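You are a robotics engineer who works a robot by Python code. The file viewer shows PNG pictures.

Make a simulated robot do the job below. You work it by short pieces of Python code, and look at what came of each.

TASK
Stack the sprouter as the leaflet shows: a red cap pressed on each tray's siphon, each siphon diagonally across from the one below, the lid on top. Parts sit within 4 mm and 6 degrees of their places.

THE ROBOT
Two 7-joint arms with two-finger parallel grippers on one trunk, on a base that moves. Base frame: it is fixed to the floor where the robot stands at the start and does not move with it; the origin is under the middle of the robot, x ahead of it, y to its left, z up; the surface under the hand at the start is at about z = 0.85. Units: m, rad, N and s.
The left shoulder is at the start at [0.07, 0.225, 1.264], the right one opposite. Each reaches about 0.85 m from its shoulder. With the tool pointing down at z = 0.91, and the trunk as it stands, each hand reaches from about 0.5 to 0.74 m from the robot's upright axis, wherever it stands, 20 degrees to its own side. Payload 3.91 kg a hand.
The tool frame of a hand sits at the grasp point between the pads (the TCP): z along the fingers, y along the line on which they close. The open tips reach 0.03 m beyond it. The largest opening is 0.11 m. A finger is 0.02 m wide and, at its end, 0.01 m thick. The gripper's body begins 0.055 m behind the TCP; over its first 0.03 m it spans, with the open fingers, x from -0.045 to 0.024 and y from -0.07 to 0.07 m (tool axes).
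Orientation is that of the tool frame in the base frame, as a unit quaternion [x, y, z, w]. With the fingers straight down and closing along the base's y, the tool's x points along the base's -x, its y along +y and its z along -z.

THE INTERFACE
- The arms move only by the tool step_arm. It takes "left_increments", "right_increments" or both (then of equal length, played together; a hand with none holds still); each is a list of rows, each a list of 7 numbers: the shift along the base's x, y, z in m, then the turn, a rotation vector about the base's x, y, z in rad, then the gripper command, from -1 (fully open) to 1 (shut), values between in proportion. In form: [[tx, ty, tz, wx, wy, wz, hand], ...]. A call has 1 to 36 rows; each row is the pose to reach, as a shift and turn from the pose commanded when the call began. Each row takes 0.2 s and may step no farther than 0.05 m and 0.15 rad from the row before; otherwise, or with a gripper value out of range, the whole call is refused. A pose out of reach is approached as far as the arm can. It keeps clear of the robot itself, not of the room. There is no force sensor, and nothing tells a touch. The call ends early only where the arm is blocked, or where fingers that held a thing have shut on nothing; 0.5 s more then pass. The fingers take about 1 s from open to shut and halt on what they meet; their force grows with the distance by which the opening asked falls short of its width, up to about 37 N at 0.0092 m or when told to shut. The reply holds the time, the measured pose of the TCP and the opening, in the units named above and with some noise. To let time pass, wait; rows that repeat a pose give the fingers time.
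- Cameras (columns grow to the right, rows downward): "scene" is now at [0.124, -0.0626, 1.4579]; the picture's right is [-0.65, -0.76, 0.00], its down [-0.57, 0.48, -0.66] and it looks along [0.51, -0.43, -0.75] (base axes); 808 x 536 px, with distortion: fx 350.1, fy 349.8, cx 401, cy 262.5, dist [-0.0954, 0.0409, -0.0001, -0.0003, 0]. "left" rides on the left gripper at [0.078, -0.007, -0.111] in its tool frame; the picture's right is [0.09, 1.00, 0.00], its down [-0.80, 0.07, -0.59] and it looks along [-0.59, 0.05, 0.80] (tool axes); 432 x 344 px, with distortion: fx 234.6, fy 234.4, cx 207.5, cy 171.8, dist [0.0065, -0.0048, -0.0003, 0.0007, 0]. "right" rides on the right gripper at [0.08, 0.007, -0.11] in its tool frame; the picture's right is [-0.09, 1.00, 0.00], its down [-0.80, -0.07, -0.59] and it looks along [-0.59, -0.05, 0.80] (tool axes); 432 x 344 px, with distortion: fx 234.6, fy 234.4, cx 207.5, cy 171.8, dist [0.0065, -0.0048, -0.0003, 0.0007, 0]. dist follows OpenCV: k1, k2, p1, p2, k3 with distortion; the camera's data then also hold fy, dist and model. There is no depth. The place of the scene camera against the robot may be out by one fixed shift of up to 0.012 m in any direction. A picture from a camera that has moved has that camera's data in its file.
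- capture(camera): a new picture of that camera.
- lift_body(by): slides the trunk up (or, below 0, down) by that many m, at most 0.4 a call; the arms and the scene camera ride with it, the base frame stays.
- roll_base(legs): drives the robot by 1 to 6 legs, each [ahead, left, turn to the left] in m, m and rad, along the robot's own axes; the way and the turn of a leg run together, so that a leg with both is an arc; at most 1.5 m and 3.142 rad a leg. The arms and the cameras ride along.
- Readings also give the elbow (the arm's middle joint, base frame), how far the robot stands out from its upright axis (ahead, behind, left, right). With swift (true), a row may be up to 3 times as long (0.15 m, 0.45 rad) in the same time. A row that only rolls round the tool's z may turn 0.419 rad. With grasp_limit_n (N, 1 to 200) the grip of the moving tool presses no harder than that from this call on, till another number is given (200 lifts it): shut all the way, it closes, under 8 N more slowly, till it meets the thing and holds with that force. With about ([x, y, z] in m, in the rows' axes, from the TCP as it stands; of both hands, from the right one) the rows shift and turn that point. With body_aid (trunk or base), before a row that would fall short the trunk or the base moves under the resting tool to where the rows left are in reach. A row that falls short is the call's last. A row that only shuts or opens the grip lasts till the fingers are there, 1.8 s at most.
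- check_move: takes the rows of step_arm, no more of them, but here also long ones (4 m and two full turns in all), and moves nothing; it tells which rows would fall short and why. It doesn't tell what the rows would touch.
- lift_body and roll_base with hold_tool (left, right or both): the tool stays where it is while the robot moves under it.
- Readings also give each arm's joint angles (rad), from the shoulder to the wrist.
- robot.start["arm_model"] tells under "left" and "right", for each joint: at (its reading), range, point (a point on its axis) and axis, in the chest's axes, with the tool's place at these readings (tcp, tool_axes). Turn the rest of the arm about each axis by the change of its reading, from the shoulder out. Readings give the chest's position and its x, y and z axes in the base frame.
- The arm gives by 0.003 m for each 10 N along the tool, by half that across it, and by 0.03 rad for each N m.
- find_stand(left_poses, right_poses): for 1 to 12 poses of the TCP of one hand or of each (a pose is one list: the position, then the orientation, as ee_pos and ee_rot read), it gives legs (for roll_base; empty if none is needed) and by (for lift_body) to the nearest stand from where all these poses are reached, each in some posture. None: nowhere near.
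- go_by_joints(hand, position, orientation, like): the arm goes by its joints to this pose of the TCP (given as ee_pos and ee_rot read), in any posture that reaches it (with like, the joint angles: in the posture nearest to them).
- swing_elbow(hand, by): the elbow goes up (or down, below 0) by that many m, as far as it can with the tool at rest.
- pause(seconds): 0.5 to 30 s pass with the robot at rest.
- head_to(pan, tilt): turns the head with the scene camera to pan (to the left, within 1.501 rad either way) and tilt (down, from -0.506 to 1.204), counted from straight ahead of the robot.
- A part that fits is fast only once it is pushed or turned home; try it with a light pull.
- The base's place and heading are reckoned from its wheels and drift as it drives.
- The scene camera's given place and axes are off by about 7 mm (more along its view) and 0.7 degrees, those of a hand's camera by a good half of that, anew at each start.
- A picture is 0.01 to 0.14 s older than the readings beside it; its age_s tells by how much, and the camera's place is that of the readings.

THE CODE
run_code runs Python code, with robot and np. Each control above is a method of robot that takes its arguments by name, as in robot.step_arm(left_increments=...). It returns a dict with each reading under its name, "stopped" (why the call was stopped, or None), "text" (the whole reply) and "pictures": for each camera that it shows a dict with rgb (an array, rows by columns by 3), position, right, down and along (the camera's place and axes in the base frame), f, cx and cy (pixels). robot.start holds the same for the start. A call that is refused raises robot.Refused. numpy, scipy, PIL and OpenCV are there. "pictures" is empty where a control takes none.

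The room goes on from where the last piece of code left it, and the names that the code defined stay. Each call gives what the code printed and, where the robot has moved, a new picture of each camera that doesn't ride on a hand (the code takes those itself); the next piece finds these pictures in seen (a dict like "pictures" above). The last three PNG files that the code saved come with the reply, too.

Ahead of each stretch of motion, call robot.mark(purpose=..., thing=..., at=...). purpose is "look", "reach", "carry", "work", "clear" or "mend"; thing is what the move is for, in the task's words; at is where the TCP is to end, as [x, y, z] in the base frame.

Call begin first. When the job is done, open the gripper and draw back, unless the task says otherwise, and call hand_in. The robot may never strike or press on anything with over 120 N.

Request:
begin()

```text
The code runs in /workdir/runs/start0.
t: 0.0
left_ee_pos: [0.4408, -0.0586, 1.2056]
left_ee_rot: [0.0, 1.0, 0.0, -0.001]
left_gripper_width: 0.1099
left_joint angles: [2.698, -0.106, -2.295, 1.614, -0.578, 1.079, -2.841]
left_elbow: [0.2098, 0.1753, 1.5293]
right_ee_pos: [0.2938, -0.4533, 1.1723]
right_ee_rot: [-0.001, 1.0, 0.0, -0.001]
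right_gripper_width: 0.1101
right_joint angles: [0.506, 2.262, -0.321, 2.131, -1.463, 0.646, 1.878]
right_elbow: [-0.0024, -0.4581, 1.4374]
trunk travel left (down, up): [-0.759, 0.181]
robot x, y, heading: [-0.0022, -0.0012, 0.004]
stands out: [0.488, 0.265, 0.283, 0.539]
chest position: [0.0032, -0.0019, 1.2646]
chest axes: [[1.0, 0.0, -0.0026], [0.0, 1.0, 0.0022], [0.0026, -0.0022, 1.0]]
head pan, tilt: [-0.702, 0.843]
at 0 s; pictures: scene
```

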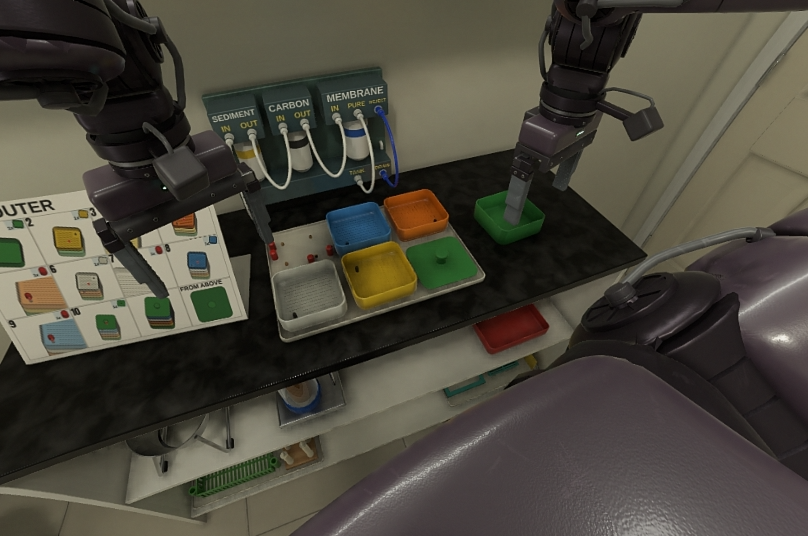

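```python
from PIL import Image
import cv2, json
print({k:(v if k not in('pictures','text') else '..') for k,v in robot.start.items()})
def save(p,name,scale=1,crop=None):
    im=Image.fromarray(np.asarray(p['rgb']).astype(np.uint8)) if isinstance(p,dict) else Image.fromarray(p)
    if crop: im=im.crop(crop)
    im=im.resize((int(im.width*scale),int(im.height*scale)),Image.LANCZOS)
    im.save(name)
P={}
for c in ['scene','left','right']:
    r=robot.capture(camera=c); P[c]=r['pictures'][c]
    print({k:v for k,v in P[c].items() if k!='rgb'})
save(P['left'],'l.png',2.5);save(P['right'],'r.png',2.5);save(P['scene'],'s.png',4,(0,170,280,380))
```

```text
{'stopped': None, 'text': '..', 't': 0.0, 'left_ee_pos': [0.4408, -0.0586, 1.2056], 'left_ee_rot': [0.0, 1.0, 0.0, -0.001], 'left_gripper_width': 0.1099, 'left_joint angles': [2.698, -0.106, -2.295, 1.614, -0.578, 1.079, -2.841], 'left_elbow': [0.2098, 0.1753, 1.5293], 'right_ee_pos': [0.2938, -0.4533, 1.1723], 'right_ee_rot': [-0.001, 1.0, 0.0, -0.001], 'right_gripper_width': 0.1101, 'right_joint angles': [0.506, 2.262, -0.321, 2.131, -1.463, 0.646, 1.878], 'right_elbow': [-0.0024, -0.4581, 1.4374], 'trunk travel left (down, up)': [-0.759, 0.181], 'robot x, y, heading': [-0.0022, -0.0012, 0.004], 'stands out': [0.488, 0.265, 0.283, 0.539], 'chest position': [0.0032, -0.0019, 1.2646], 'chest axes': [[1.0, 0.0, -0.0026], [0.0, 1.0, 0.0022], [0.0026, -0.0022, 1.0]], 'head pan, tilt': [-0.702, 0.843], 'pictures': '..', 'arm_model': {'left': {'at': [2.69845, -0.10647, -2.29476, 1.6146, -0.57683, 1.07826, -2.84192], 'range': [[-1.15192, 2.96706], [-0.40143, 2.56563], [-2.56563, 2.56563], [0.03491, 2.51327], [-1.46608, 1.46608], [-2.00713, 2.00713], [-3.00197, 3.00197]], 'point': [[0.0667, 0.1578, 0.0], [0.0667, 0.2278, -0.0001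], [0.1048, 0.2184, 0.0808], [0.2052, 0.1816, 0.2627], [0.3698, -0.0321, 0.1687], [0.4331, -0.0517, 0.1336], [0.4333, -0.0519, 0.0786]], 'axis': [[0.0, -1.0, 0.0022], [-0.9046, 0.001, 0.4264], [-0.4239, 0.1042, -0.8997], [0.7077, 0.658, -0.2572], [-0.4483, 0.1367, -0.8834], [0.2953, 0.9554, -0.0019], [-0.004, 0.0033, 1.0]], 'slides': [False, False, False, False, False, False, False], 'tcp': [0.4338, -0.0524, -0.0564], 'tool_axes': [[-1.0, 0.0, -0.004], [0.0001, 1.0, -0.0033], [0.004, -0.0033, -1.0]]}, 'right': {'at': [0.50702, 2.26142, -0.32149, 2.13035, -1.46206, 0.64595, 1.87728], 'range': [[-1.15192, 2.96706], [-0.40143, 2.56563], [-2.56563, 2.56563], [0.03491, 2.51327], [-1.46608, 1.46608], [-2.00713, 2.00713], [-3.00197, 3.00197]], 'point': [[0.0667, -0.1522, 0.0007], [0.0667, -0.2222, 0.0009], [0.0387, -0.2914, 0.0511], [-0.0076, -0.4571, 0.1732], [0.2729, -0.4043, 0.1615], [0.2868, -0.4476, 0.1018], [0.2871, -0.4478, 0.0468]], 'axis': [[0.0, -1.0, 0.0022], [-0.8729, -0.0011, -0.4879], [-0.3108, -0.7696, 0.5578], [-0.0809, 0.6061, 0.7912], [0.2393, -0.7588, 0.6058], [0.9531, 0.3027, 0.0027], [0.004, -0.0038, -1.0]], 'slides': [False, False, False, False, False, False, False], 'tcp': [0.2876, -0.4483, -0.0882], 'tool_axes': [[-1.0, -0.0011, -0.004], [-0.0011, 1.0, -0.0038], [0.004, -0.0038, -1.0]]}}}
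{'position': array([ 0.124 , -0.0626,  1.4579]), 'right': array([-0.6457, -0.7636,  0.    ]), 'down': array([-0.5722,  0.4839, -0.6621]), 'along': array([ 0.5056, -0.4275, -0.7494]), 'f': 350.1, 'cx': 401.0, 'cy': 262.5, 'fy': 349.8, 'dist': array([-0.0954,  0.0409, -0.0001, -0.0003,  0.    ]), 'model': 'radial', 'age_s': 0.034}
{'position': array([ 0.3622, -0.0659,  1.3169]), 'right': array([-0.0864,  0.9962,  0.0025]), 'down': array([0.8024, 0.0681, 0.5929]), 'along': array([ 0.5905,  0.0532, -0.8053]), 'f': 234.6, 'cx': 207.5, 'cy': 171.8, 'fy': 234.4, 'dist': array([ 0.0065, -0.0048, -0.0003,  0.0007,  0.    ]), 'model': 'radial', 'age_s': 0.037}
{'position': array([ 0.2145, -0.447 ,  1.2817]), 'right': array([0.0859, 0.9963, 0.    ]), 'down': array([ 0.801 , -0.0691,  0.5948]), 'along': array([ 0.5926, -0.0511, -0.8038]), 'f': 234.6, 'cx': 207.5, 'cy': 171.8, 'fy': 234.4, 'dist': array([ 0.0065, -0.0048, -0.0003,  0.0007,  0.    ]), 'model': 'radial', 'age_s': 0.023}
at 0 s; pictures: l.png, r.png, s.png
```

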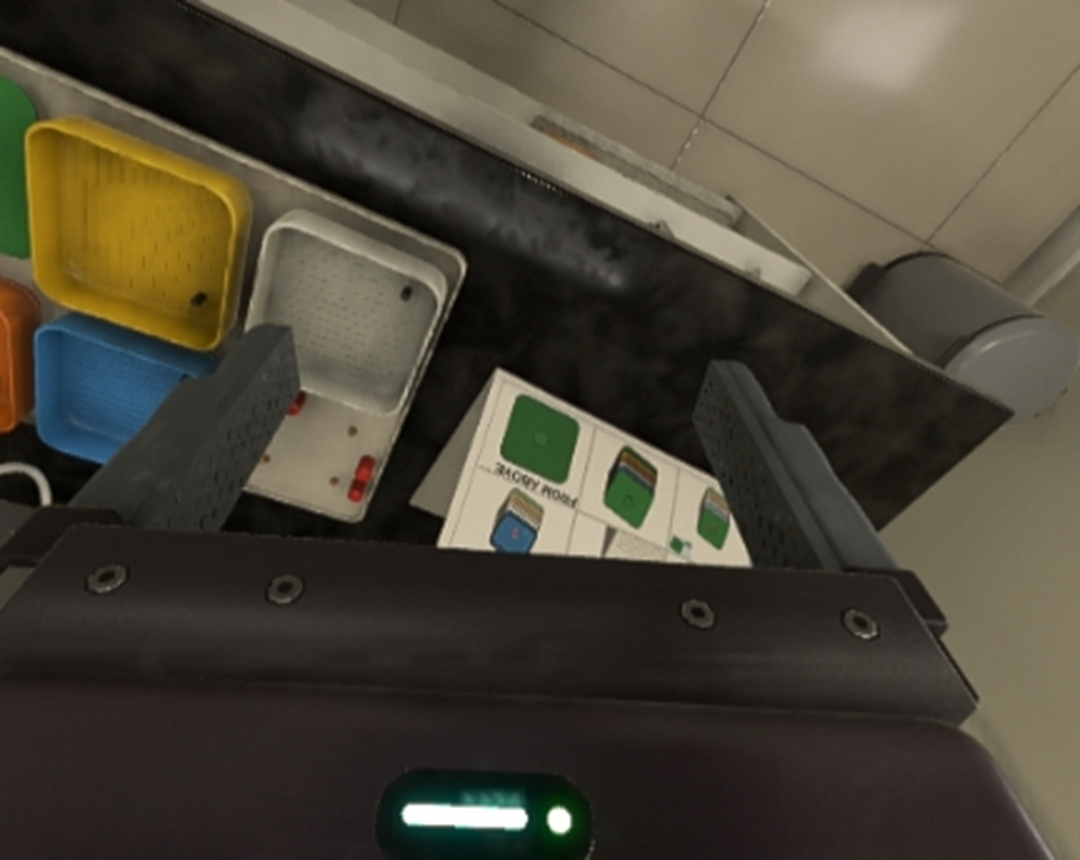

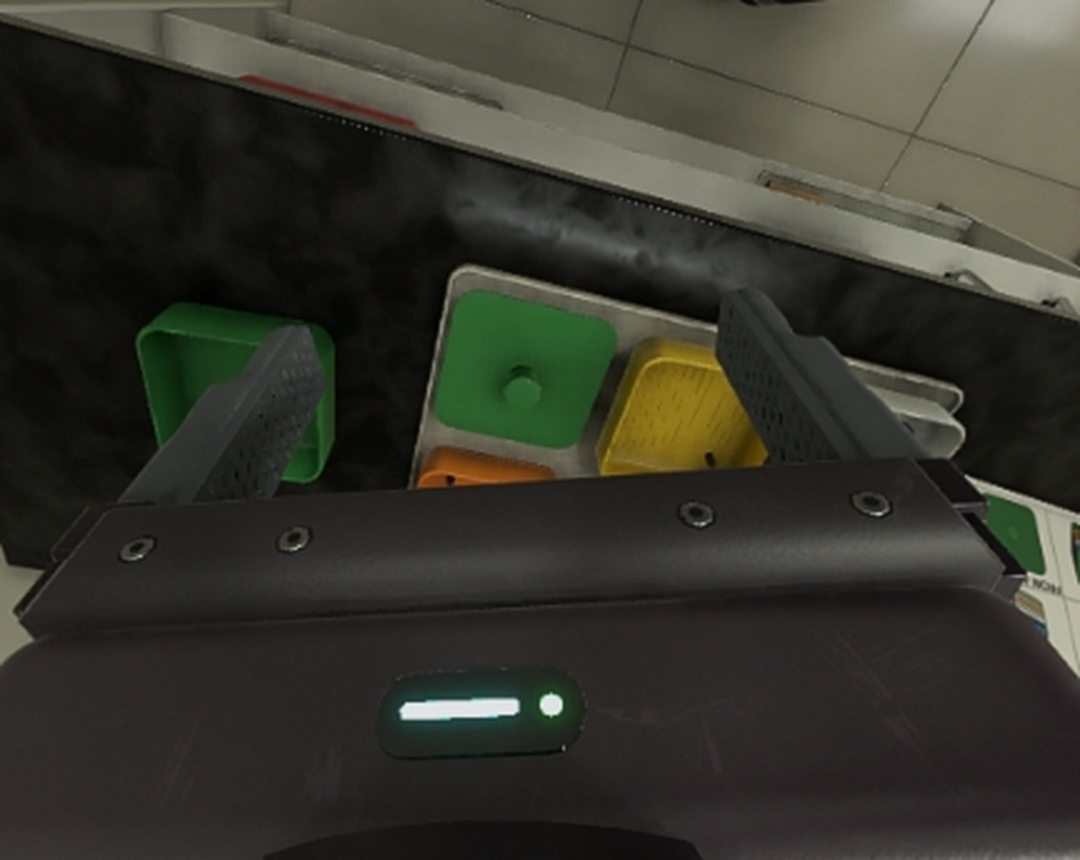

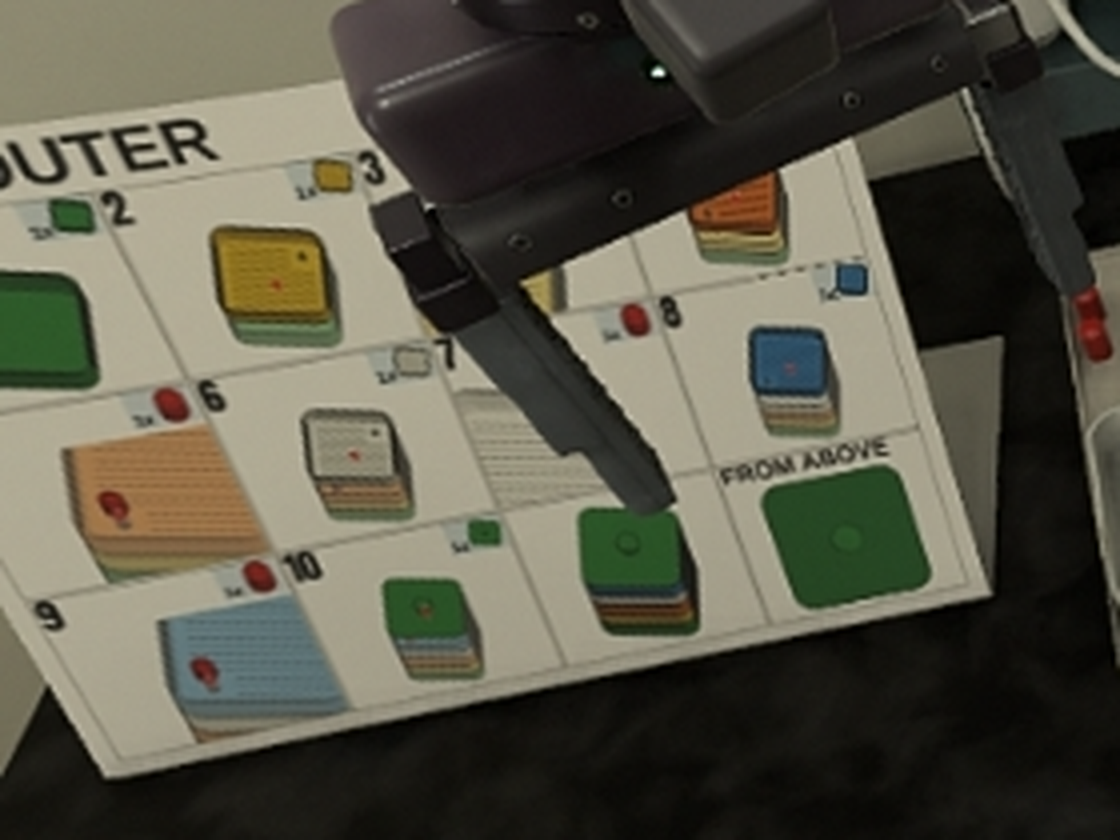

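```python
def avg(c,n=6):
    ps=[robot.capture(camera=c)['pictures'][c] for i in range(n)]
    p=dict(ps[-1]); p['rgb']=np.mean([q['rgb'].astype(float) for q in ps],0)
    for k in ['position','right','down','along']: p[k]=np.mean([q[k] for q in ps],0)
    return p
S0=avg('scene');L0=avg('left');R0=avg('right')
save(S0,'a.png',5,(255,180,500,350));save(S0,'b.png',8,(460,175,560,255));save(S0,'c.png',10,(260,215,360,295))
```

```text
at 0 s; pictures: a.png, b.png, c.png
```

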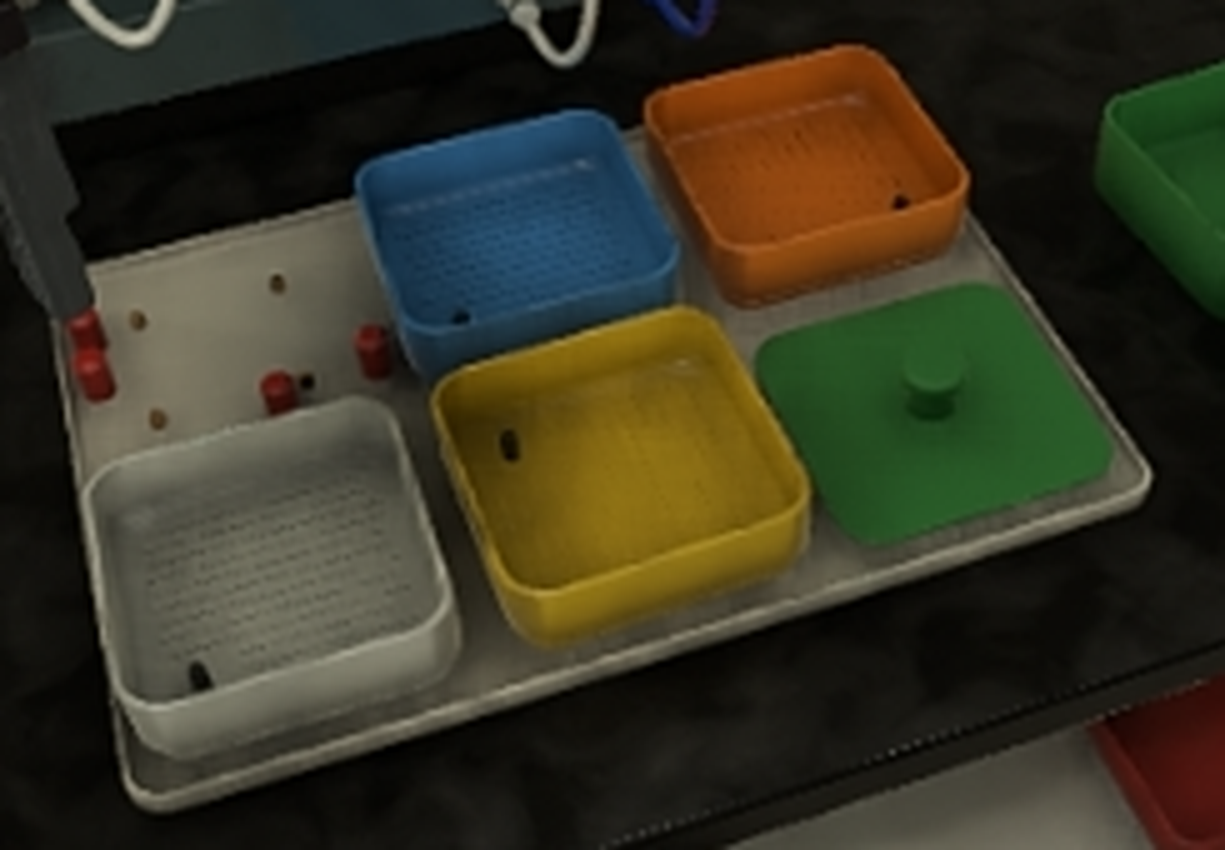

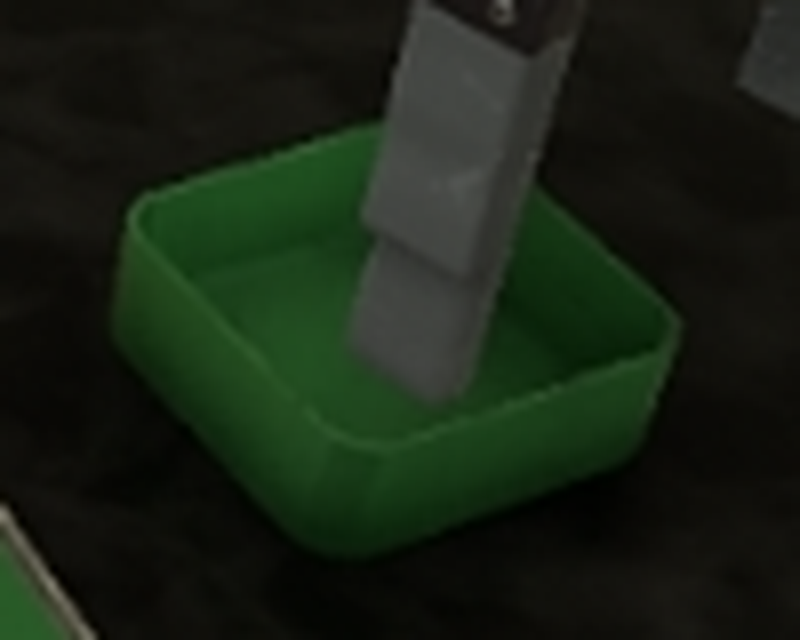

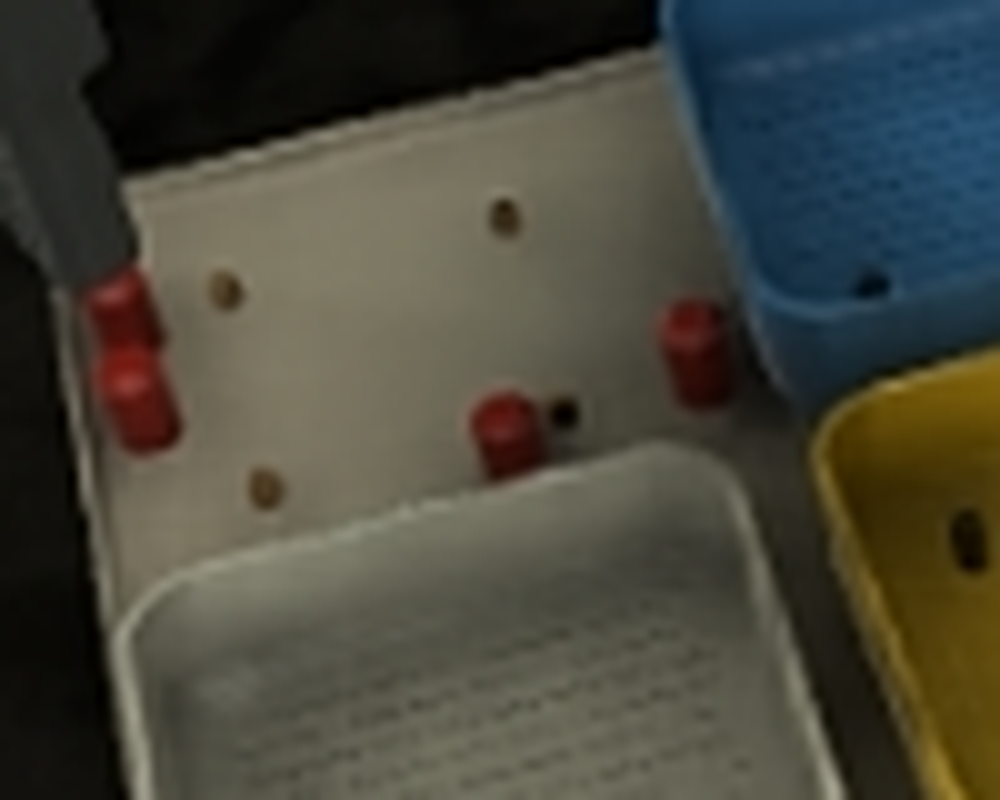

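```python
from scipy.spatial.transform import Rotation as Rot
from scipy.optimize import least_squares
def KD(p): return np.array([[p['f'],0,p['cx']],[0,p['fy'],p['cy']],[0,0,1.]]),np.array(p['dist'],float)
def Rc(p):
    M=np.stack([p['right'],p['down'],p['along']],1); u,s,vt=np.linalg.svd(M); return u@vt
def proj(p,X):
    X=np.atleast_2d(np.array(X,float)); K,D=KD(p); Xc=(X-p['position'])@Rc(p)
    return cv2.projectPoints(Xc,np.zeros(3),np.zeros(3),K,D)[0].reshape(-1,2)
def ray(p,uv):
    K,D=KD(p); n=cv2.undistortPointsIter(np.array(uv,float).reshape(-1,1,2),K,D,None,None,(3,50,1e-9)).reshape(-1,2)
    d=np.c_[n,np.ones(len(n))]@Rc(p).T; return d/np.linalg.norm(d,axis=1,keepdims=True)
def onz(p,uv,z):
    d=ray(p,uv); t=(z-p['position'][2])/d[:,2]; return p['position']+d*t[:,None]
def tri(*obs):
    A=np.zeros((3,3));b=np.zeros(3)
    for p,uv in obs:
        d=ray(p,uv)[0];M=np.eye(3)-np.outer(d,d);A+=M;b+=M@p['position']
    X=np.linalg.solve(A,b)
    return X,[np.round(proj(p,X)[0]-uv,1) for p,uv in obs]
def ortho(p,z,x0,x1,y0,y1,res=0.0005):
    # picture up = +x, left = +y
    xs=np.arange(x1,x0,-res);ys=np.arange(y1,y0,-res)
    Y,X=np.meshgrid(ys,xs); uv=proj(p,np.c_[X.ravel(),Y.ravel(),np.full(X.size,z)]).reshape(*X.shape,2).astype(np.float32)
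    return cv2.remap(np.asarray(p['rgb']).astype(np.float32),uv[...,0],uv[...,1],cv2.INTER_CUBIC).clip(0,255).astype(np.uint8)
def zoom(p,name,crop,scale,pts=None,lines=None,gamma=0.75,grid=True):
    x0,y0,x1,y1=crop
    a=(np.asarray(p['rgb']).astype(np.float32)/255)**gamma*255
    M=np.array([[scale,0,-x0*scale],[0,scale,-y0*scale]],float)  # out = (uv-x0)*scale
    im=cv2.warpAffine(a,M,(int((x1-x0)*scale),int((y1-y0)*scale)),flags=cv2.INTER_CUBIC).clip(0,255).astype(np.uint8)
    if pts is not None:
        for u,v in np.atleast_2d(pts): cv2.circle(im,(int((u-x0)*scale),int((v-y0)*scale)),2,(255,0,255),-1)
    if lines is not None:
        for l in lines: cv2.polylines(im,[((np.array(l)-[x0,y0])*scale*16).astype(np.int32)],False,(255,0,255),1,cv2.LINE_AA,4)
    Image.fromarray(im).save(name)
zoom(L0,'a.png',(0,20,200,220),5); zoom(R0,'b.png',(40,90,330,205),4.5); zoom(S0,'c.png',(255,180,555,350),4.5)
```

```text
at 0 s; pictures: a.png, b.png, c.png
```

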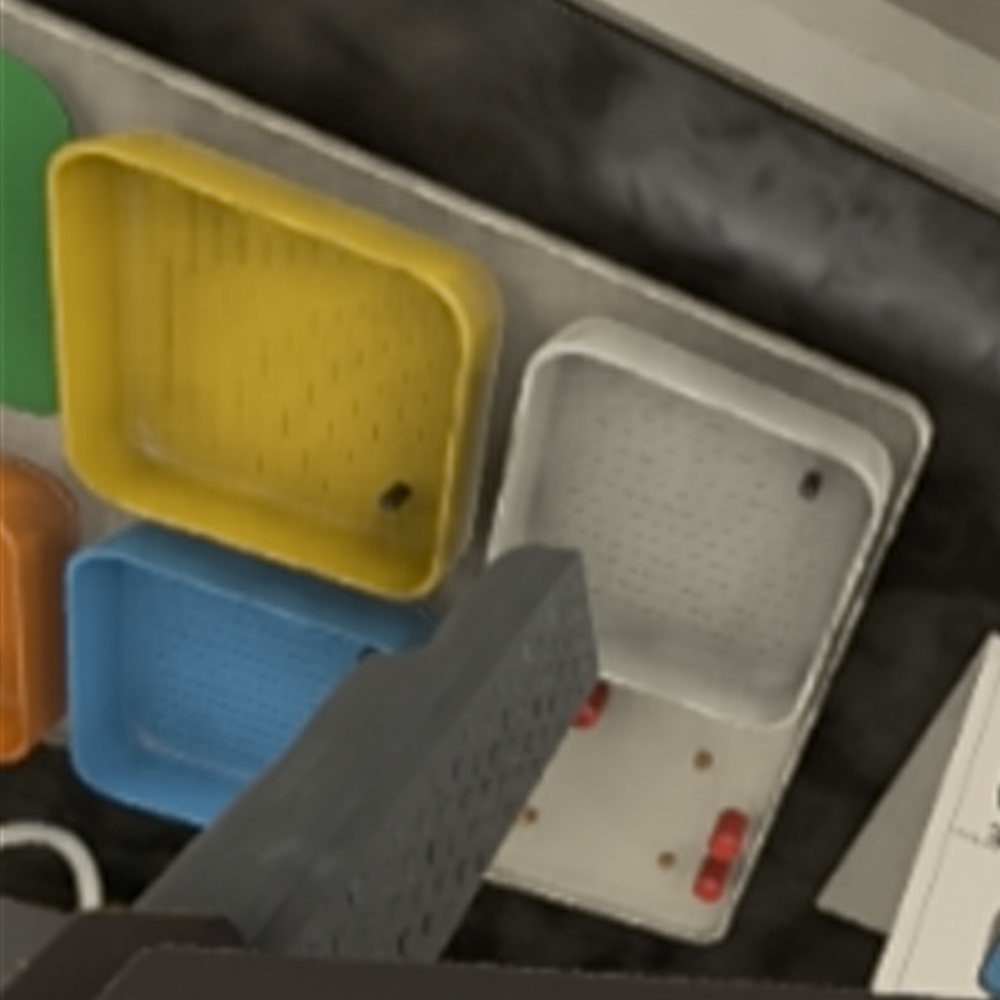

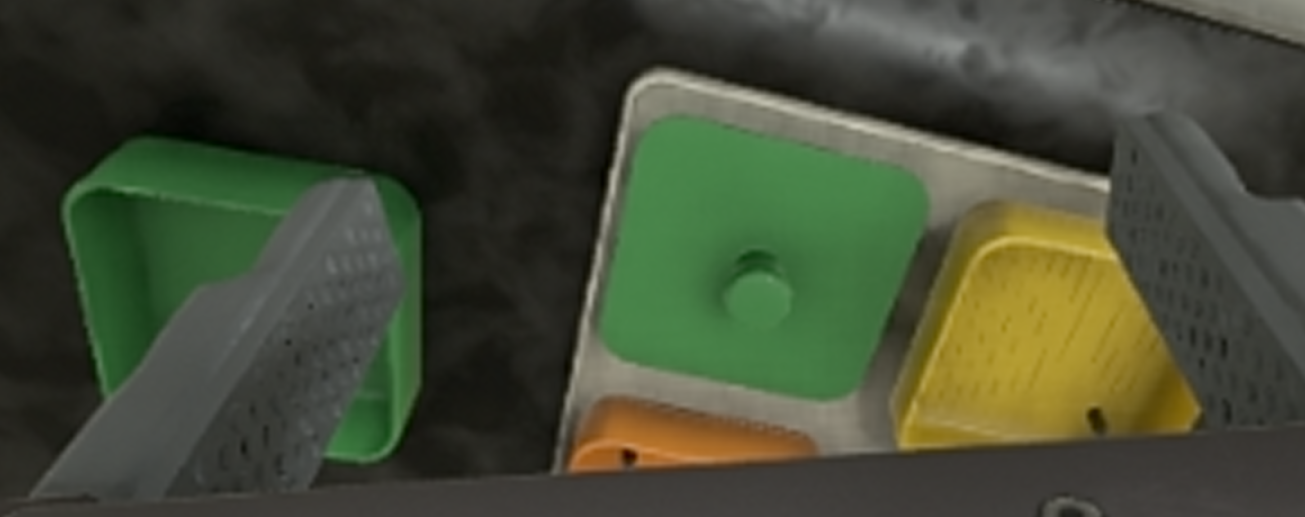

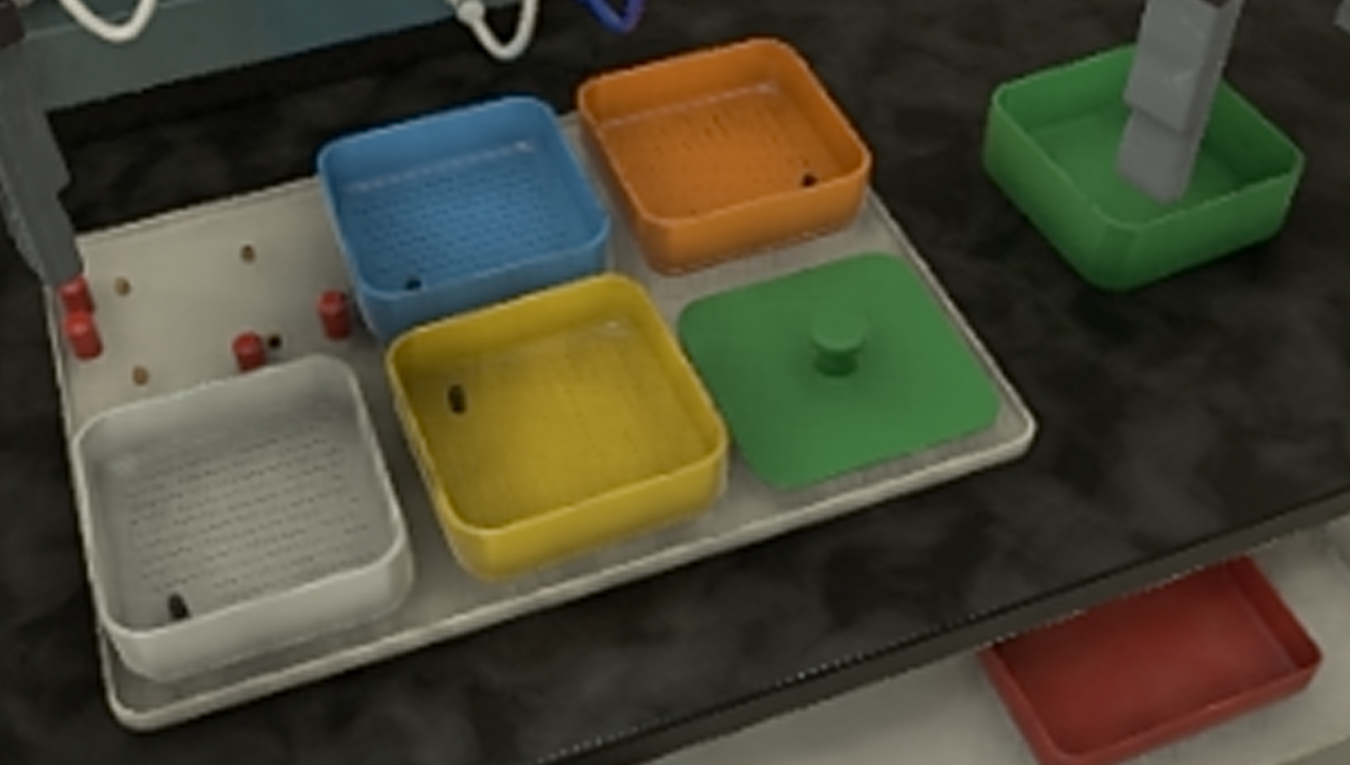

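```python
s=lambda x,y:np.array([255+x/4.5,180+y/4.5]); l=lambda x,y:np.array([x/5,20+y/5]); r_=lambda x,y:np.array([40+x/4.5,90+y/4.5])
pts={'seed1':[(S0,s(122,286)),(L0,l(666,859))],'seed2':[(S0,s(140,375)),(L0,l(703,759))],'seed3':[(S0,s(248,253)),(L0,l(530,816))],
'ysiph':[(S0,s(457,398)),(L0,l(396,495)),(R0,r_(1097,420))],'wsiph':[(S0,s(178,606)),(L0,l(811,485))],
'knob':[(S0,s(838,327)),(R0,r_(758,297))],'osiphtop':[(S0,s(809,180)),(R0,r_(629,459))],
'trayc1':[(S0,s(122,722)),(L0,l(927,405))],'trayc2':[(S0,s(1033,432)),(R0,r_(643,75))],
'cap1top':[(S0,s(79,322)),(L0,l(724,845))],'cap2top':[(S0,s(73,289)),(L0,l(709,887))]}
for k,o in pts.items():
    X,e=tri(*o);print(k,X.round(4),e)
Image.fromarray(ortho(S0,0.895,0.15,0.85,-0.95,0.15,0.001)).save('a.png')
Image.fromarray(ortho(S0,0.85,0.15,0.85,-0.95,0.15,0.001)).save('b.png')
```

```text
seed1 [ 0.8557 -0.2491  0.7718] [array([ 0.3, -0.7]), array([ 0.6, -0.4])]
seed2 [ 0.7694 -0.2186  0.7832] [array([ 0.1, -0.1]), array([ 0.1, -0. ])]
seed3 [ 0.812  -0.3174  0.7899] [array([ 0.2, -0.8]), array([ 0.7, -0.6])]
ysiph [ 0.5715 -0.3064  0.871 ] [array([-2.2,  0.7]), array([-1. , -3.6]), array([-1.3,  2.5])]
wsiph [ 0.5774 -0.148   0.8338] [array([-1. ,  0.9]), array([-1.3,  0.1])]
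knob [ 0.4631 -0.4665  0.8982] [array([0.7, 1.2]), array([0.1, 1.6])]
osiphtop [ 0.5589 -0.5392  0.8872] [array([0.3, 0.8]), array([-0.1,  1. ])]
trayc1 [ 0.5345 -0.0979  0.8412] [array([-1. ,  0.7]), array([-1.2, -0.1])]
trayc2 [ 0.3664 -0.5035  0.8802] [array([0.7, 0.7]), array([0.2, 1.2])]
cap1top [ 0.835  -0.2116  0.7802] [array([ 0.2, -0.3]), array([ 0.3, -0.1])]
cap2top [ 0.8921 -0.2288  0.7552] [array([ 0.4, -0.9]), array([ 0.7, -0.5])]
at 0 s; pictures: a.png, b.png
```

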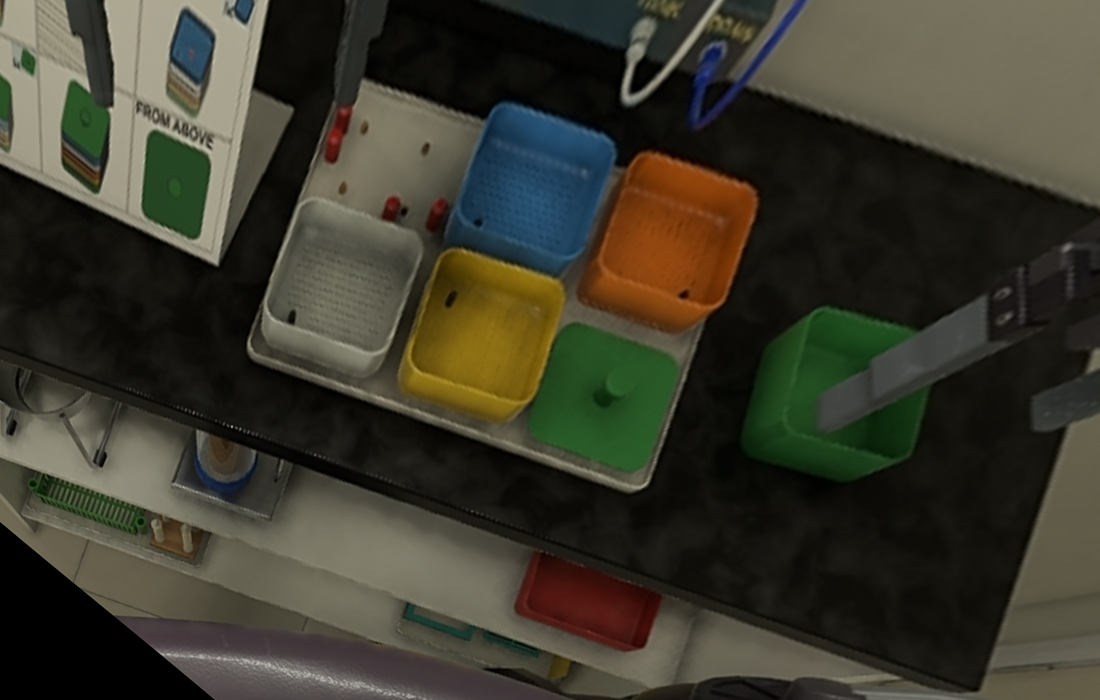

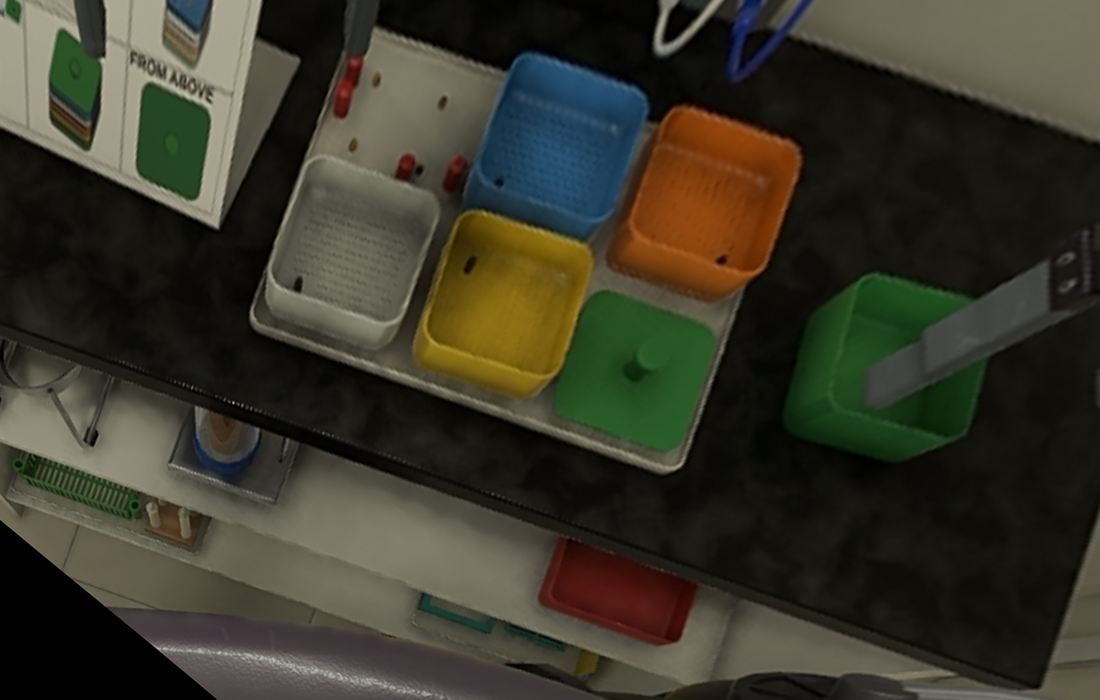

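```python
def quat(yaw): return (Rot.from_euler('z',yaw,degrees=True)*Rot.from_quat([0,1,0,0])).as_quat()
def pose(x,y,z,yaw): return [x,y,z]+list(quat(yaw))
ps=[pose(0.77,-0.2,0.885,-19),pose(0.77,-0.2,0.96,-19),pose(0.5,-0.75,0.93,-15),pose(0.52,-0.66,0.93,-15),pose(0.5,-0.75,1.12,-15),pose(0.47,-0.48,0.9,-19),pose(0.46,-0.36,0.9,-109),pose(0.65,-0.46,0.9,-19)]
print(robot.find_stand(right_poses=ps)['text'])
print('wheel?',onz(R0,[[285,0],[315,0]],0.0),onz(R0,[[285,0],[315,0]],0.1))
a=np.radians(-18.6);U=np.array([np.cos(a),np.sin(a),0]);V=np.array([-np.sin(a),np.cos(a),0])
for nm,p,uv,z in [('edgeS',S0,[[0,478],[300,373],[645,257]],0.85),('edgeR',R0,[[0,8],[260,83],[431,127]],0.85),('edgeL',L0,[[72,0],[216,72],[404,163]],0.85)]:
    X=onz(p,uv,z);print(nm,X.round(3),(X@U).round(3))
zoom(R0,'a.png',(0,0,432,150),3);zoom(S0,'b.png',(0,250,808,536),1.7);zoom(S0,'c.png',(180,50,440,260),4.5)
```

```text
legs: [[0.15, -0.075, 0.0], [0.0, 0.0, 0.262]]
by: 0.0
wheel? [[ 0.25155603 -0.10852835  0.        ]
 [ 0.26300692  0.0228027   0.        ]] [[ 0.24866487 -0.13493638  0.1       ]
 [ 0.25922234 -0.01385196  0.1       ]]
edgeS [[ 0.594  0.347  0.85 ]
 [ 0.447 -0.093  0.85 ]
 [ 0.162 -0.877  0.85 ]] [0.452 0.453 0.433]
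edgeR [[ 0.199 -0.76   0.85 ]
 [ 0.344 -0.364  0.85 ]
 [ 0.46  -0.02   0.85 ]] [0.431 0.442 0.442]
edgeL [[ 0.382 -0.281  0.85 ]
 [ 0.471 -0.039  0.85 ]
 [ 0.639  0.433  0.85 ]] [0.452 0.459 0.467]
at 0 s; pictures: scene, a.png, b.png, c.png
```

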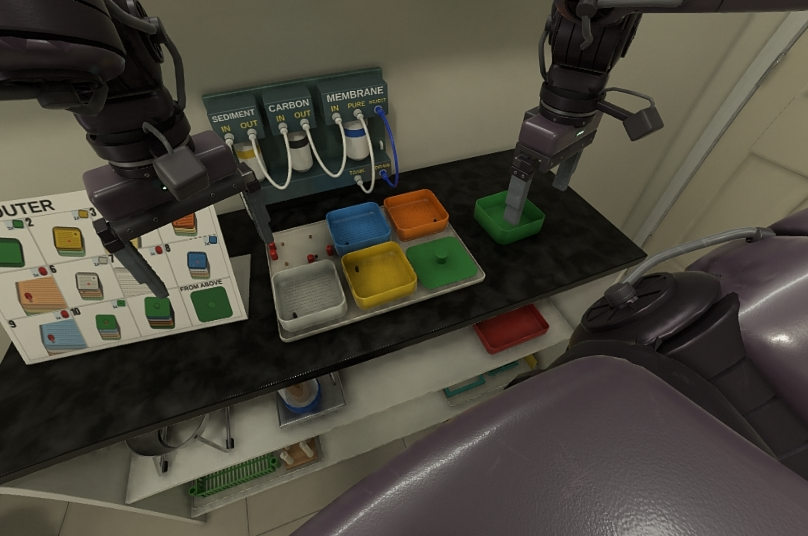

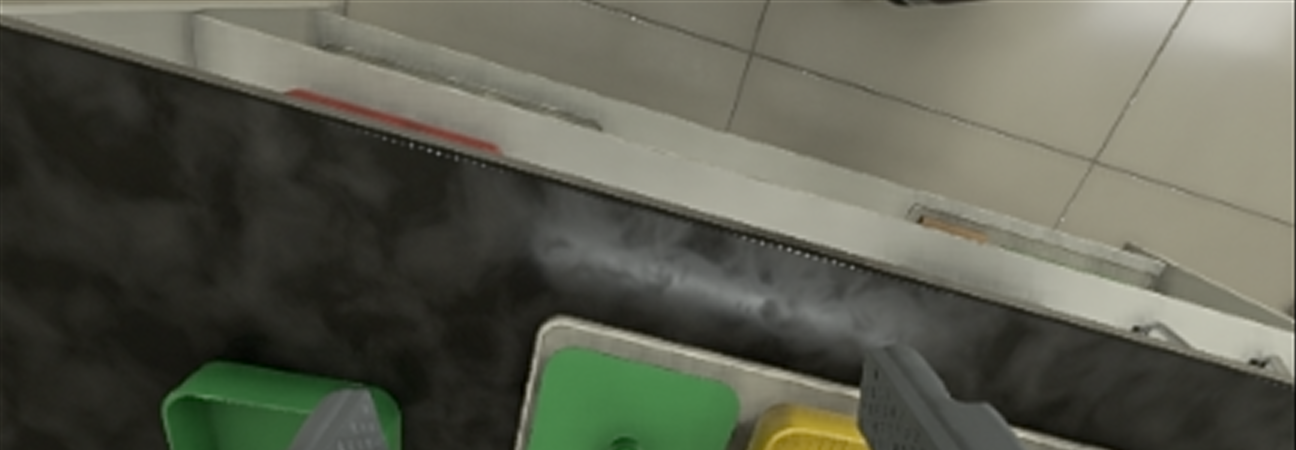

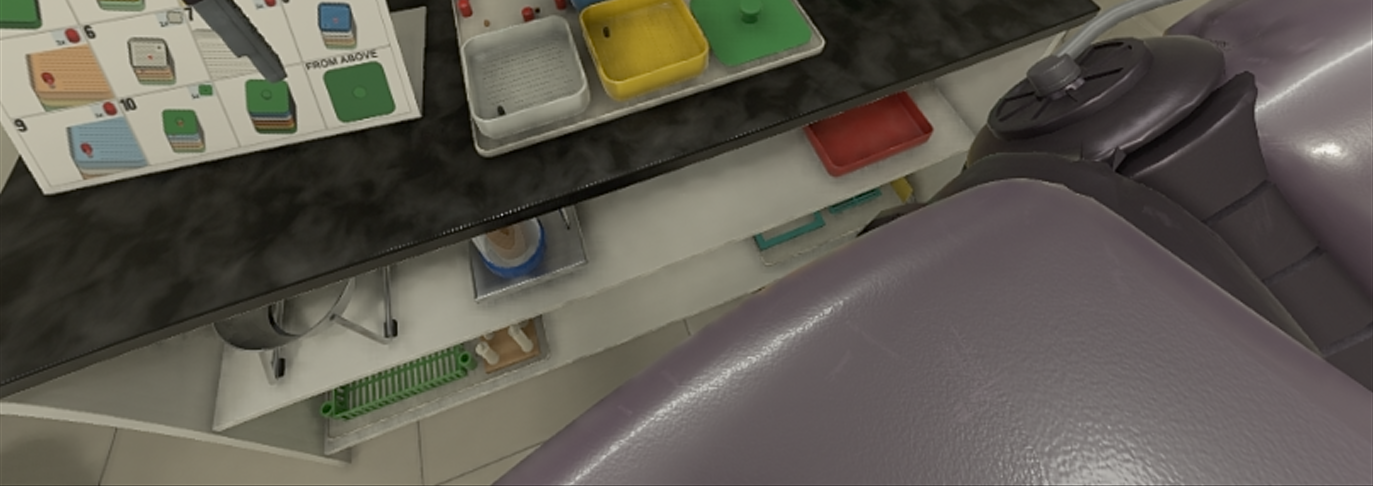

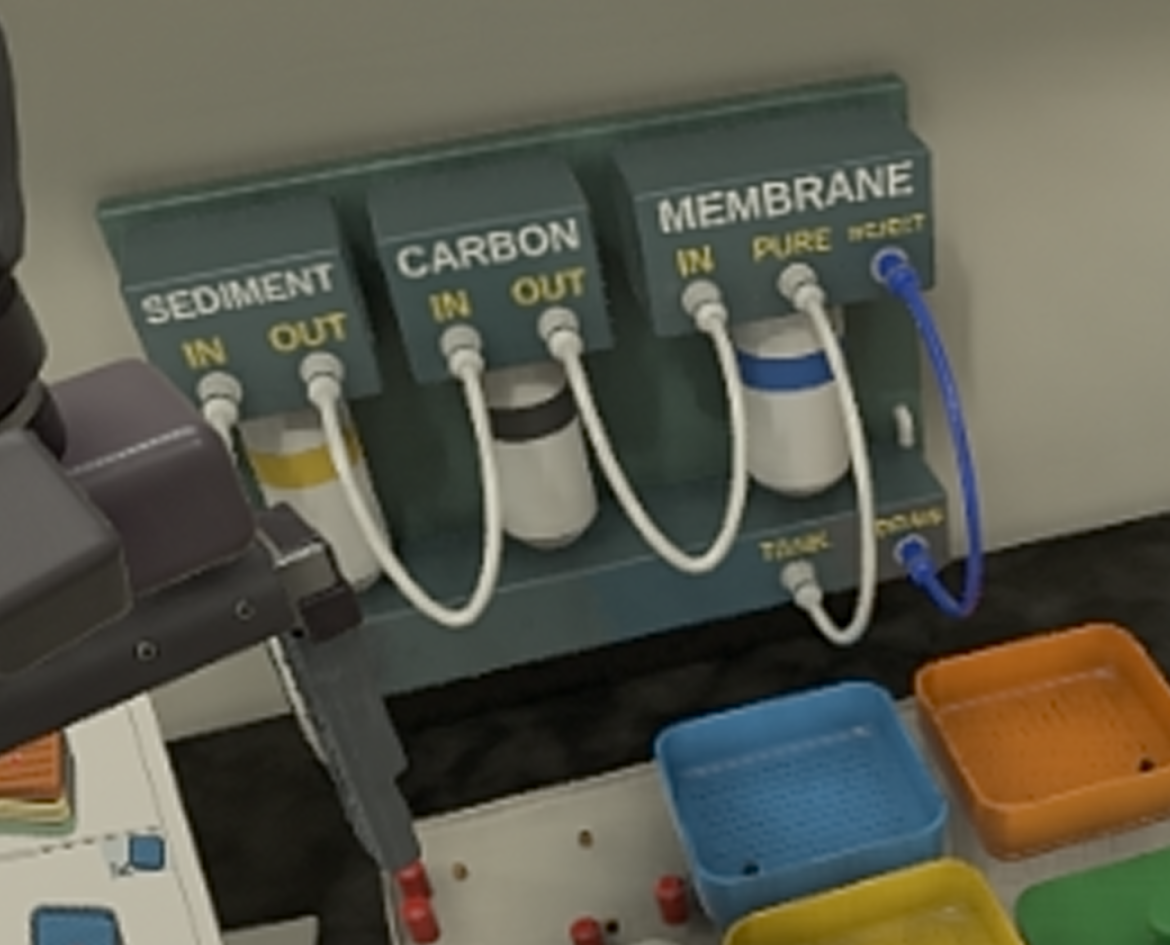

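```python
AM=robot.start['arm_model']
def fk(q,side='right',pts=False):
    m=AM[side];R=np.eye(3);t=np.zeros(3);out=[]
    for i in range(7):
        p=np.array(m['point'][i]);ax=np.array(m['axis'][i]);ax=ax/np.linalg.norm(ax)
        out.append(R@p+t)
        Ri=Rot.from_rotvec(ax*(q[i]-m['at'][i])).as_matrix()
        t=t+R@(p-Ri@p);R=R@Ri
    T=R@np.array(m['tcp'])+t;Rt=R@np.array(m['tool_axes']).T
    return (T,Rt,np.array(out)) if pts else (T,Rt)
def ik(pos,yaw,stand,q0=None,side='right'):
    x,y,h,z=stand;Rb=Rot.from_euler('z',h,degrees=True).as_matrix()
    pc=Rb.T@(np.array(pos)-[x,y,z]);Rt=Rb.T@Rot.from_quat(quat(yaw)).as_matrix()
    rg=np.array(AM[side]['range']).copy();rg[6]=[-9,9]
    q0=np.array(AM[side]['at']) if q0 is None else np.array(q0)
    q0=q0.copy();q0[6]=0.8-np.radians(yaw)
    def f(q):
        T,R=fk(q,side);return np.r_[(T-pc)*10,Rot.from_matrix(R@Rt.T).as_rotvec()*3,(q-q0)[:6]*0.005]
    s=least_squares(f,np.clip(q0,rg[:,0]+.01,rg[:,1]-.01),bounds=(rg[:,0],rg[:,1]))
    return s.x,np.linalg.norm(s.fun[:3])/10
tg={'capfar':(0.775,-0.2,0.89),'sBR':(0.50,-0.75,0.93),'sFL':(0.44,-0.65,0.97),'lid':(0.48,-0.48,0.9),'white':(0.51,-0.17,0.9),'top':(0.47,-0.7,1.14),'yel':(0.46,-0.33,0.9)}
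for st in [(0.13,-0.03,0,1.2646),(0.13,-0.03,15,1.2646),(0.12,-0.06,15,1.2646),(0.13,-0.03,10,1.18)]:
    print(st)
    for k,p in tg.items():
        q,e=ik(p,-19,st);print('  ',k,q.round(2),round(e,4),fk(q,pts=True)[2][3].round(2))
```

```text
(0.13, -0.03, 0, 1.2646)
   capfar [-1.15  2.57  0.67  1.55 -0.7   0.3   2.91] 0.1063 [ 0.31 -0.37  0.09]
   sBR [ 1.36  1.14 -1.65  0.32 -1.4   0.22  1.11] 0.0 [ 0.21 -0.49 -0.03]
   sFL [ 0.21  1.88 -0.7   1.53 -1.11  0.32  1.8 ] 0.0 [ 0.06 -0.51  0.08]
   lid [ 0.27  1.54 -0.59  1.85 -1.27 -0.11  2.18] 0.0 [ 0.09 -0.52 -0.01]
   white [ 1.27  0.74 -1.57  1.97 -1.47 -0.28  3.12] 0.0 [ 0.29 -0.41 -0.07]
   top [-0.19  2.2  -0.35  1.2  -1.26  0.78  1.61] 0.0 [ 0.12 -0.47  0.17]
   yel [ 0.65  1.29 -0.94  2.15 -1.47 -0.33  2.66] 0.0 [ 0.14 -0.51 -0.07]
(0.13, -0.03, 15, 1.2646)
   capfar [ 1.22  0.66 -1.26  0.91 -1.47 -0.27  2.35] 0.0 [ 0.3  -0.39 -0.08]
   sBR [ 0.08  1.71 -0.94  0.8  -0.97  0.67  1.53] 0.0 [ 0.08 -0.52  0.03]
   sFL [ 0.62  2.16 -1.42  1.6  -0.85  0.45  1.82] 0.0 [-0.02 -0.48  0.12]
   lid [ 0.33  2.04 -1.17  2.01 -0.69  0.11  2.3 ] 0.0 [ 0.03 -0.5   0.12]
   white [ 1.05  1.12 -1.37  2.18 -1.47 -0.34  3.19] 0.0 [ 0.2  -0.48 -0.07]
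   top [ 0.42  2.19 -0.96  1.19 -1.38  0.69  1.43] 0.0 [ 0.01 -0.48  0.15]
   yel [ 0.17  1.88 -0.83  2.34 -0.88 -0.18  2.71] 0.0 [ 0.07 -0.51  0.08]
(0.12, -0.06, 15, 1.2646)
   capfar [-1.15  2.57  0.46  1.43 -0.65  0.42  3.06] 0.0449 [ 0.31 -0.38  0.09]
   sBR [ 0.22  1.79 -1.07  1.01 -0.91  0.6   1.67] 0.0 [ 0.07 -0.52  0.05]
   sFL [ 0.6   2.18 -1.38  1.7  -0.84  0.4   1.9 ] 0.0 [-0.02 -0.48  0.13]
   lid [ 0.29  2.   -1.07  2.06 -0.74  0.07  2.38] 0.0 [ 0.04 -0.5   0.11]
   white [ 1.15  1.01 -1.47  2.12 -1.47 -0.32  3.25] 0.0 [ 0.23 -0.47 -0.07]
   top [ 0.47  2.23 -0.93  1.33 -1.37  0.64  1.54] 0.0 [-0.   -0.47  0.16]
   yel [ 0.13  1.74 -0.68  2.33 -1.05 -0.23  2.8 ] 0.0 [ 0.08 -0.52  0.04]
(0.13, -0.03, 10, 1.18)
   capfar [-1.15  2.57  0.72  1.34 -0.97  0.46  2.85] 0.0238 [ 0.31 -0.37  0.09]
   sBR [-0.25  1.91 -0.58  0.91 -1.05  0.76  1.56] 0.0 [ 0.1  -0.51  0.08]
   sFL [ 0.56  2.19 -1.08  1.61 -1.13  0.5   1.75] 0.0 [-0.01 -0.48  0.14]
   lid [ 0.43  2.1  -0.91  2.08 -0.98  0.23  2.31] 0.0 [ 0.02 -0.49  0.13]
   white [ 1.67  1.01 -1.74  2.26 -1.47 -0.02  3.32] 0.0 [ 0.24 -0.47  0.02]
   top [ 0.    2.31 -0.7   1.03 -1.47  0.96  1.31] 0.0 [ 0.08 -0.45  0.19]
   yel [ 0.28  1.91 -0.52  2.43 -1.18  0.05  2.81] 0.0 [ 0.06 -0.51  0.09]
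at 0 s; pictures: none, as the robot has not moved
```

```python
def rodr(a,t):
    K=np.array([[0,-a[2],a[1]],[a[2],0,-a[0]],[-a[1],a[0],0]]);return np.eye(3)+np.sin(t)*K+(1-np.cos(t))*K@K
MM={s:{k:np.array(v) for k,v in AM[s].items()} for s in AM}
for s_ in MM: MM[s_]['axis']=MM[s_]['axis']/np.linalg.norm(MM[s_]['axis'],axis=1,keepdims=True)
def fkj(q,side='right'):
    m=MM[side];R=np.eye(3);t=np.zeros(3);Ps=[];As=[]
    for i in range(7):
        p=m['point'][i];ax=m['axis'][i];Ps.append(R@p+t);As.append(R@ax)
        Ri=rodr(ax,q[i]-m['at'][i]);t=t+R@(p-Ri@p);R=R@Ri
    T=R@m['tcp']+t;Ps=np.array(Ps);As=np.array(As)
    return T,R@m['tool_axes'].T,np.r_[np.cross(As,T-Ps).T,As.T],Ps
rng=np.random.default_rng(0)
def iks(pos,yaw,stand,n=14,side='right'):
    x,y,h,z=stand;Rb=Rot.from_euler('z',h,degrees=True).as_matrix()
    pc=Rb.T@(np.array(pos)-[x,y,z]);Rt=Rb.T@Rot.from_quat(quat(yaw)).as_matrix()
    rg=MM[side]['range'].copy();rg[6]=[-20,20];out=[]
    for k in range(n):
        q=np.array([rng.uniform(0,2.5),rng.uniform(0.2,2),rng.uniform(-2.5,-0.3),1.2,-1,0.5,2.])
        for it in range(40):
            T,R,J,Ps=fkj(q,side);E=Rt@R.T;e=np.r_[pc-T,0.5*np.array([E[2,1]-E[1,2],E[0,2]-E[2,0],E[1,0]-E[0,1]])]
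            if np.abs(e).max()<3e-4 and np.trace(E)>2.9: out.append(np.r_[q,Ps[3,2]]);break
            dq=J.T@np.linalg.solve(J@J.T+1e-4*np.eye(6),e);dq*=min(1,0.4/np.abs(dq).max());q=np.clip(q+dq,rg[:,0],rg[:,1])
    return np.array(out)
for st in [(0.14,-0.0,0,1.2646),(0.13,-0.02,15,1.2646),(0.125,-0.04,20,1.2646),(0.13,-0.02,15,1.18)]:
    print(st)
    for k,p in tg.items():
        o=iks(p,-19,st)
        print('  ',k,len(o),*( ['elb',o[:,3].min().round(2),o[:,3].max().round(2),'j7',o[:,6].min().round(2),o[:,6].max().round(2),'ez',o[:,7].min().round(2),o[:,7].max().round(2)] if len(o) else []))
```

```text
(0.14, -0.0, 0, 1.2646)
   capfar 14 elb 0.34 0.87 j7 1.92 2.85 ez -0.08 0.02
   sBR 9 elb 0.23 0.44 j7 1.35 1.49 ez -0.04 -0.01
   sFL 8 elb 1.36 1.43 j7 1.57 1.71 ez 0.03 0.08
   lid 14 elb 1.77 1.82 j7 2.01 2.13 ez -0.06 0.02
   white 9 elb 2.03 2.1 j7 3.06 3.25 ez -0.07 0.08
   top 3 elb 0.96 1.04 j7 1.36 1.47 ez 0.13 0.15
   yel 13 elb 2.15 2.18 j7 2.56 2.63 ez -0.05 0.01
(0.13, -0.02, 15, 1.2646)
   capfar 10 elb 0.97 1.13 j7 2.43 2.77 ez -0.05 0.03
   sBR 14 elb 0.29 0.9 j7 1.05 1.94 ez -0.03 0.05
   sFL 12 elb 1.41 1.61 j7 1.47 2.06 ez -0.0 0.16
   lid 14 elb 1.88 1.99 j7 1.96 2.31 ez -0.07 0.13
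   white 7 elb 2.19 2.24 j7 3.16 3.26 ez -0.07 0.04
   top 10 elb 1.09 1.3 j7 1.35 1.77 ez 0.14 0.2
   yel 14 elb 2.28 2.34 j7 2.52 2.73 ez -0.07 0.12
(0.125, -0.04, 20, 1.2646)
   capfar 6 elb 1.01 1.07 j7 2.41 2.52 ez -0.07 -0.04
   sBR 14 elb 0.48 1.03 j7 1.02 2.16 ez -0.03 0.08
   sFL 13 elb 1.48 1.69 j7 1.49 2.27 ez -0.0 0.18
   lid 13 elb 1.93 2.05 j7 1.98 2.42 ez -0.07 0.16
   white 9 elb 2.22 2.27 j7 3.21 3.34 ez -0.07 0.06
   top 13 elb 1.17 1.38 j7 1.38 1.8 ez 0.14 0.21
   yel 14 elb 2.32 2.37 j7 2.55 2.7 ez -0.07 0.09
(0.13, -0.02, 15, 1.18)
   capfar 4 elb 1.09 1.13 j7 2.51 2.57 ez 0.0 0.03
   sBR 11 elb 0.51 1.03 j7 1.12 2.02 ez 0.03 0.11
   sFL 12 elb 1.47 1.68 j7 1.53 2.24 ez 0.08 0.22
   lid 10 elb 2.02 2.1 j7 2.1 2.34 ez 0.03 0.19
   white 7 elb 2.35 2.38 j7 3.32 3.4 ez 0.03 0.14
   top 8 elb 0.95 1.11 j7 1.22 1.5 ez 0.19 0.21
   yel 7 elb 2.44 2.48 j7 2.69 2.81 ez 0.04 0.19
at 0 s; pictures: none, as the robot has not moved
```

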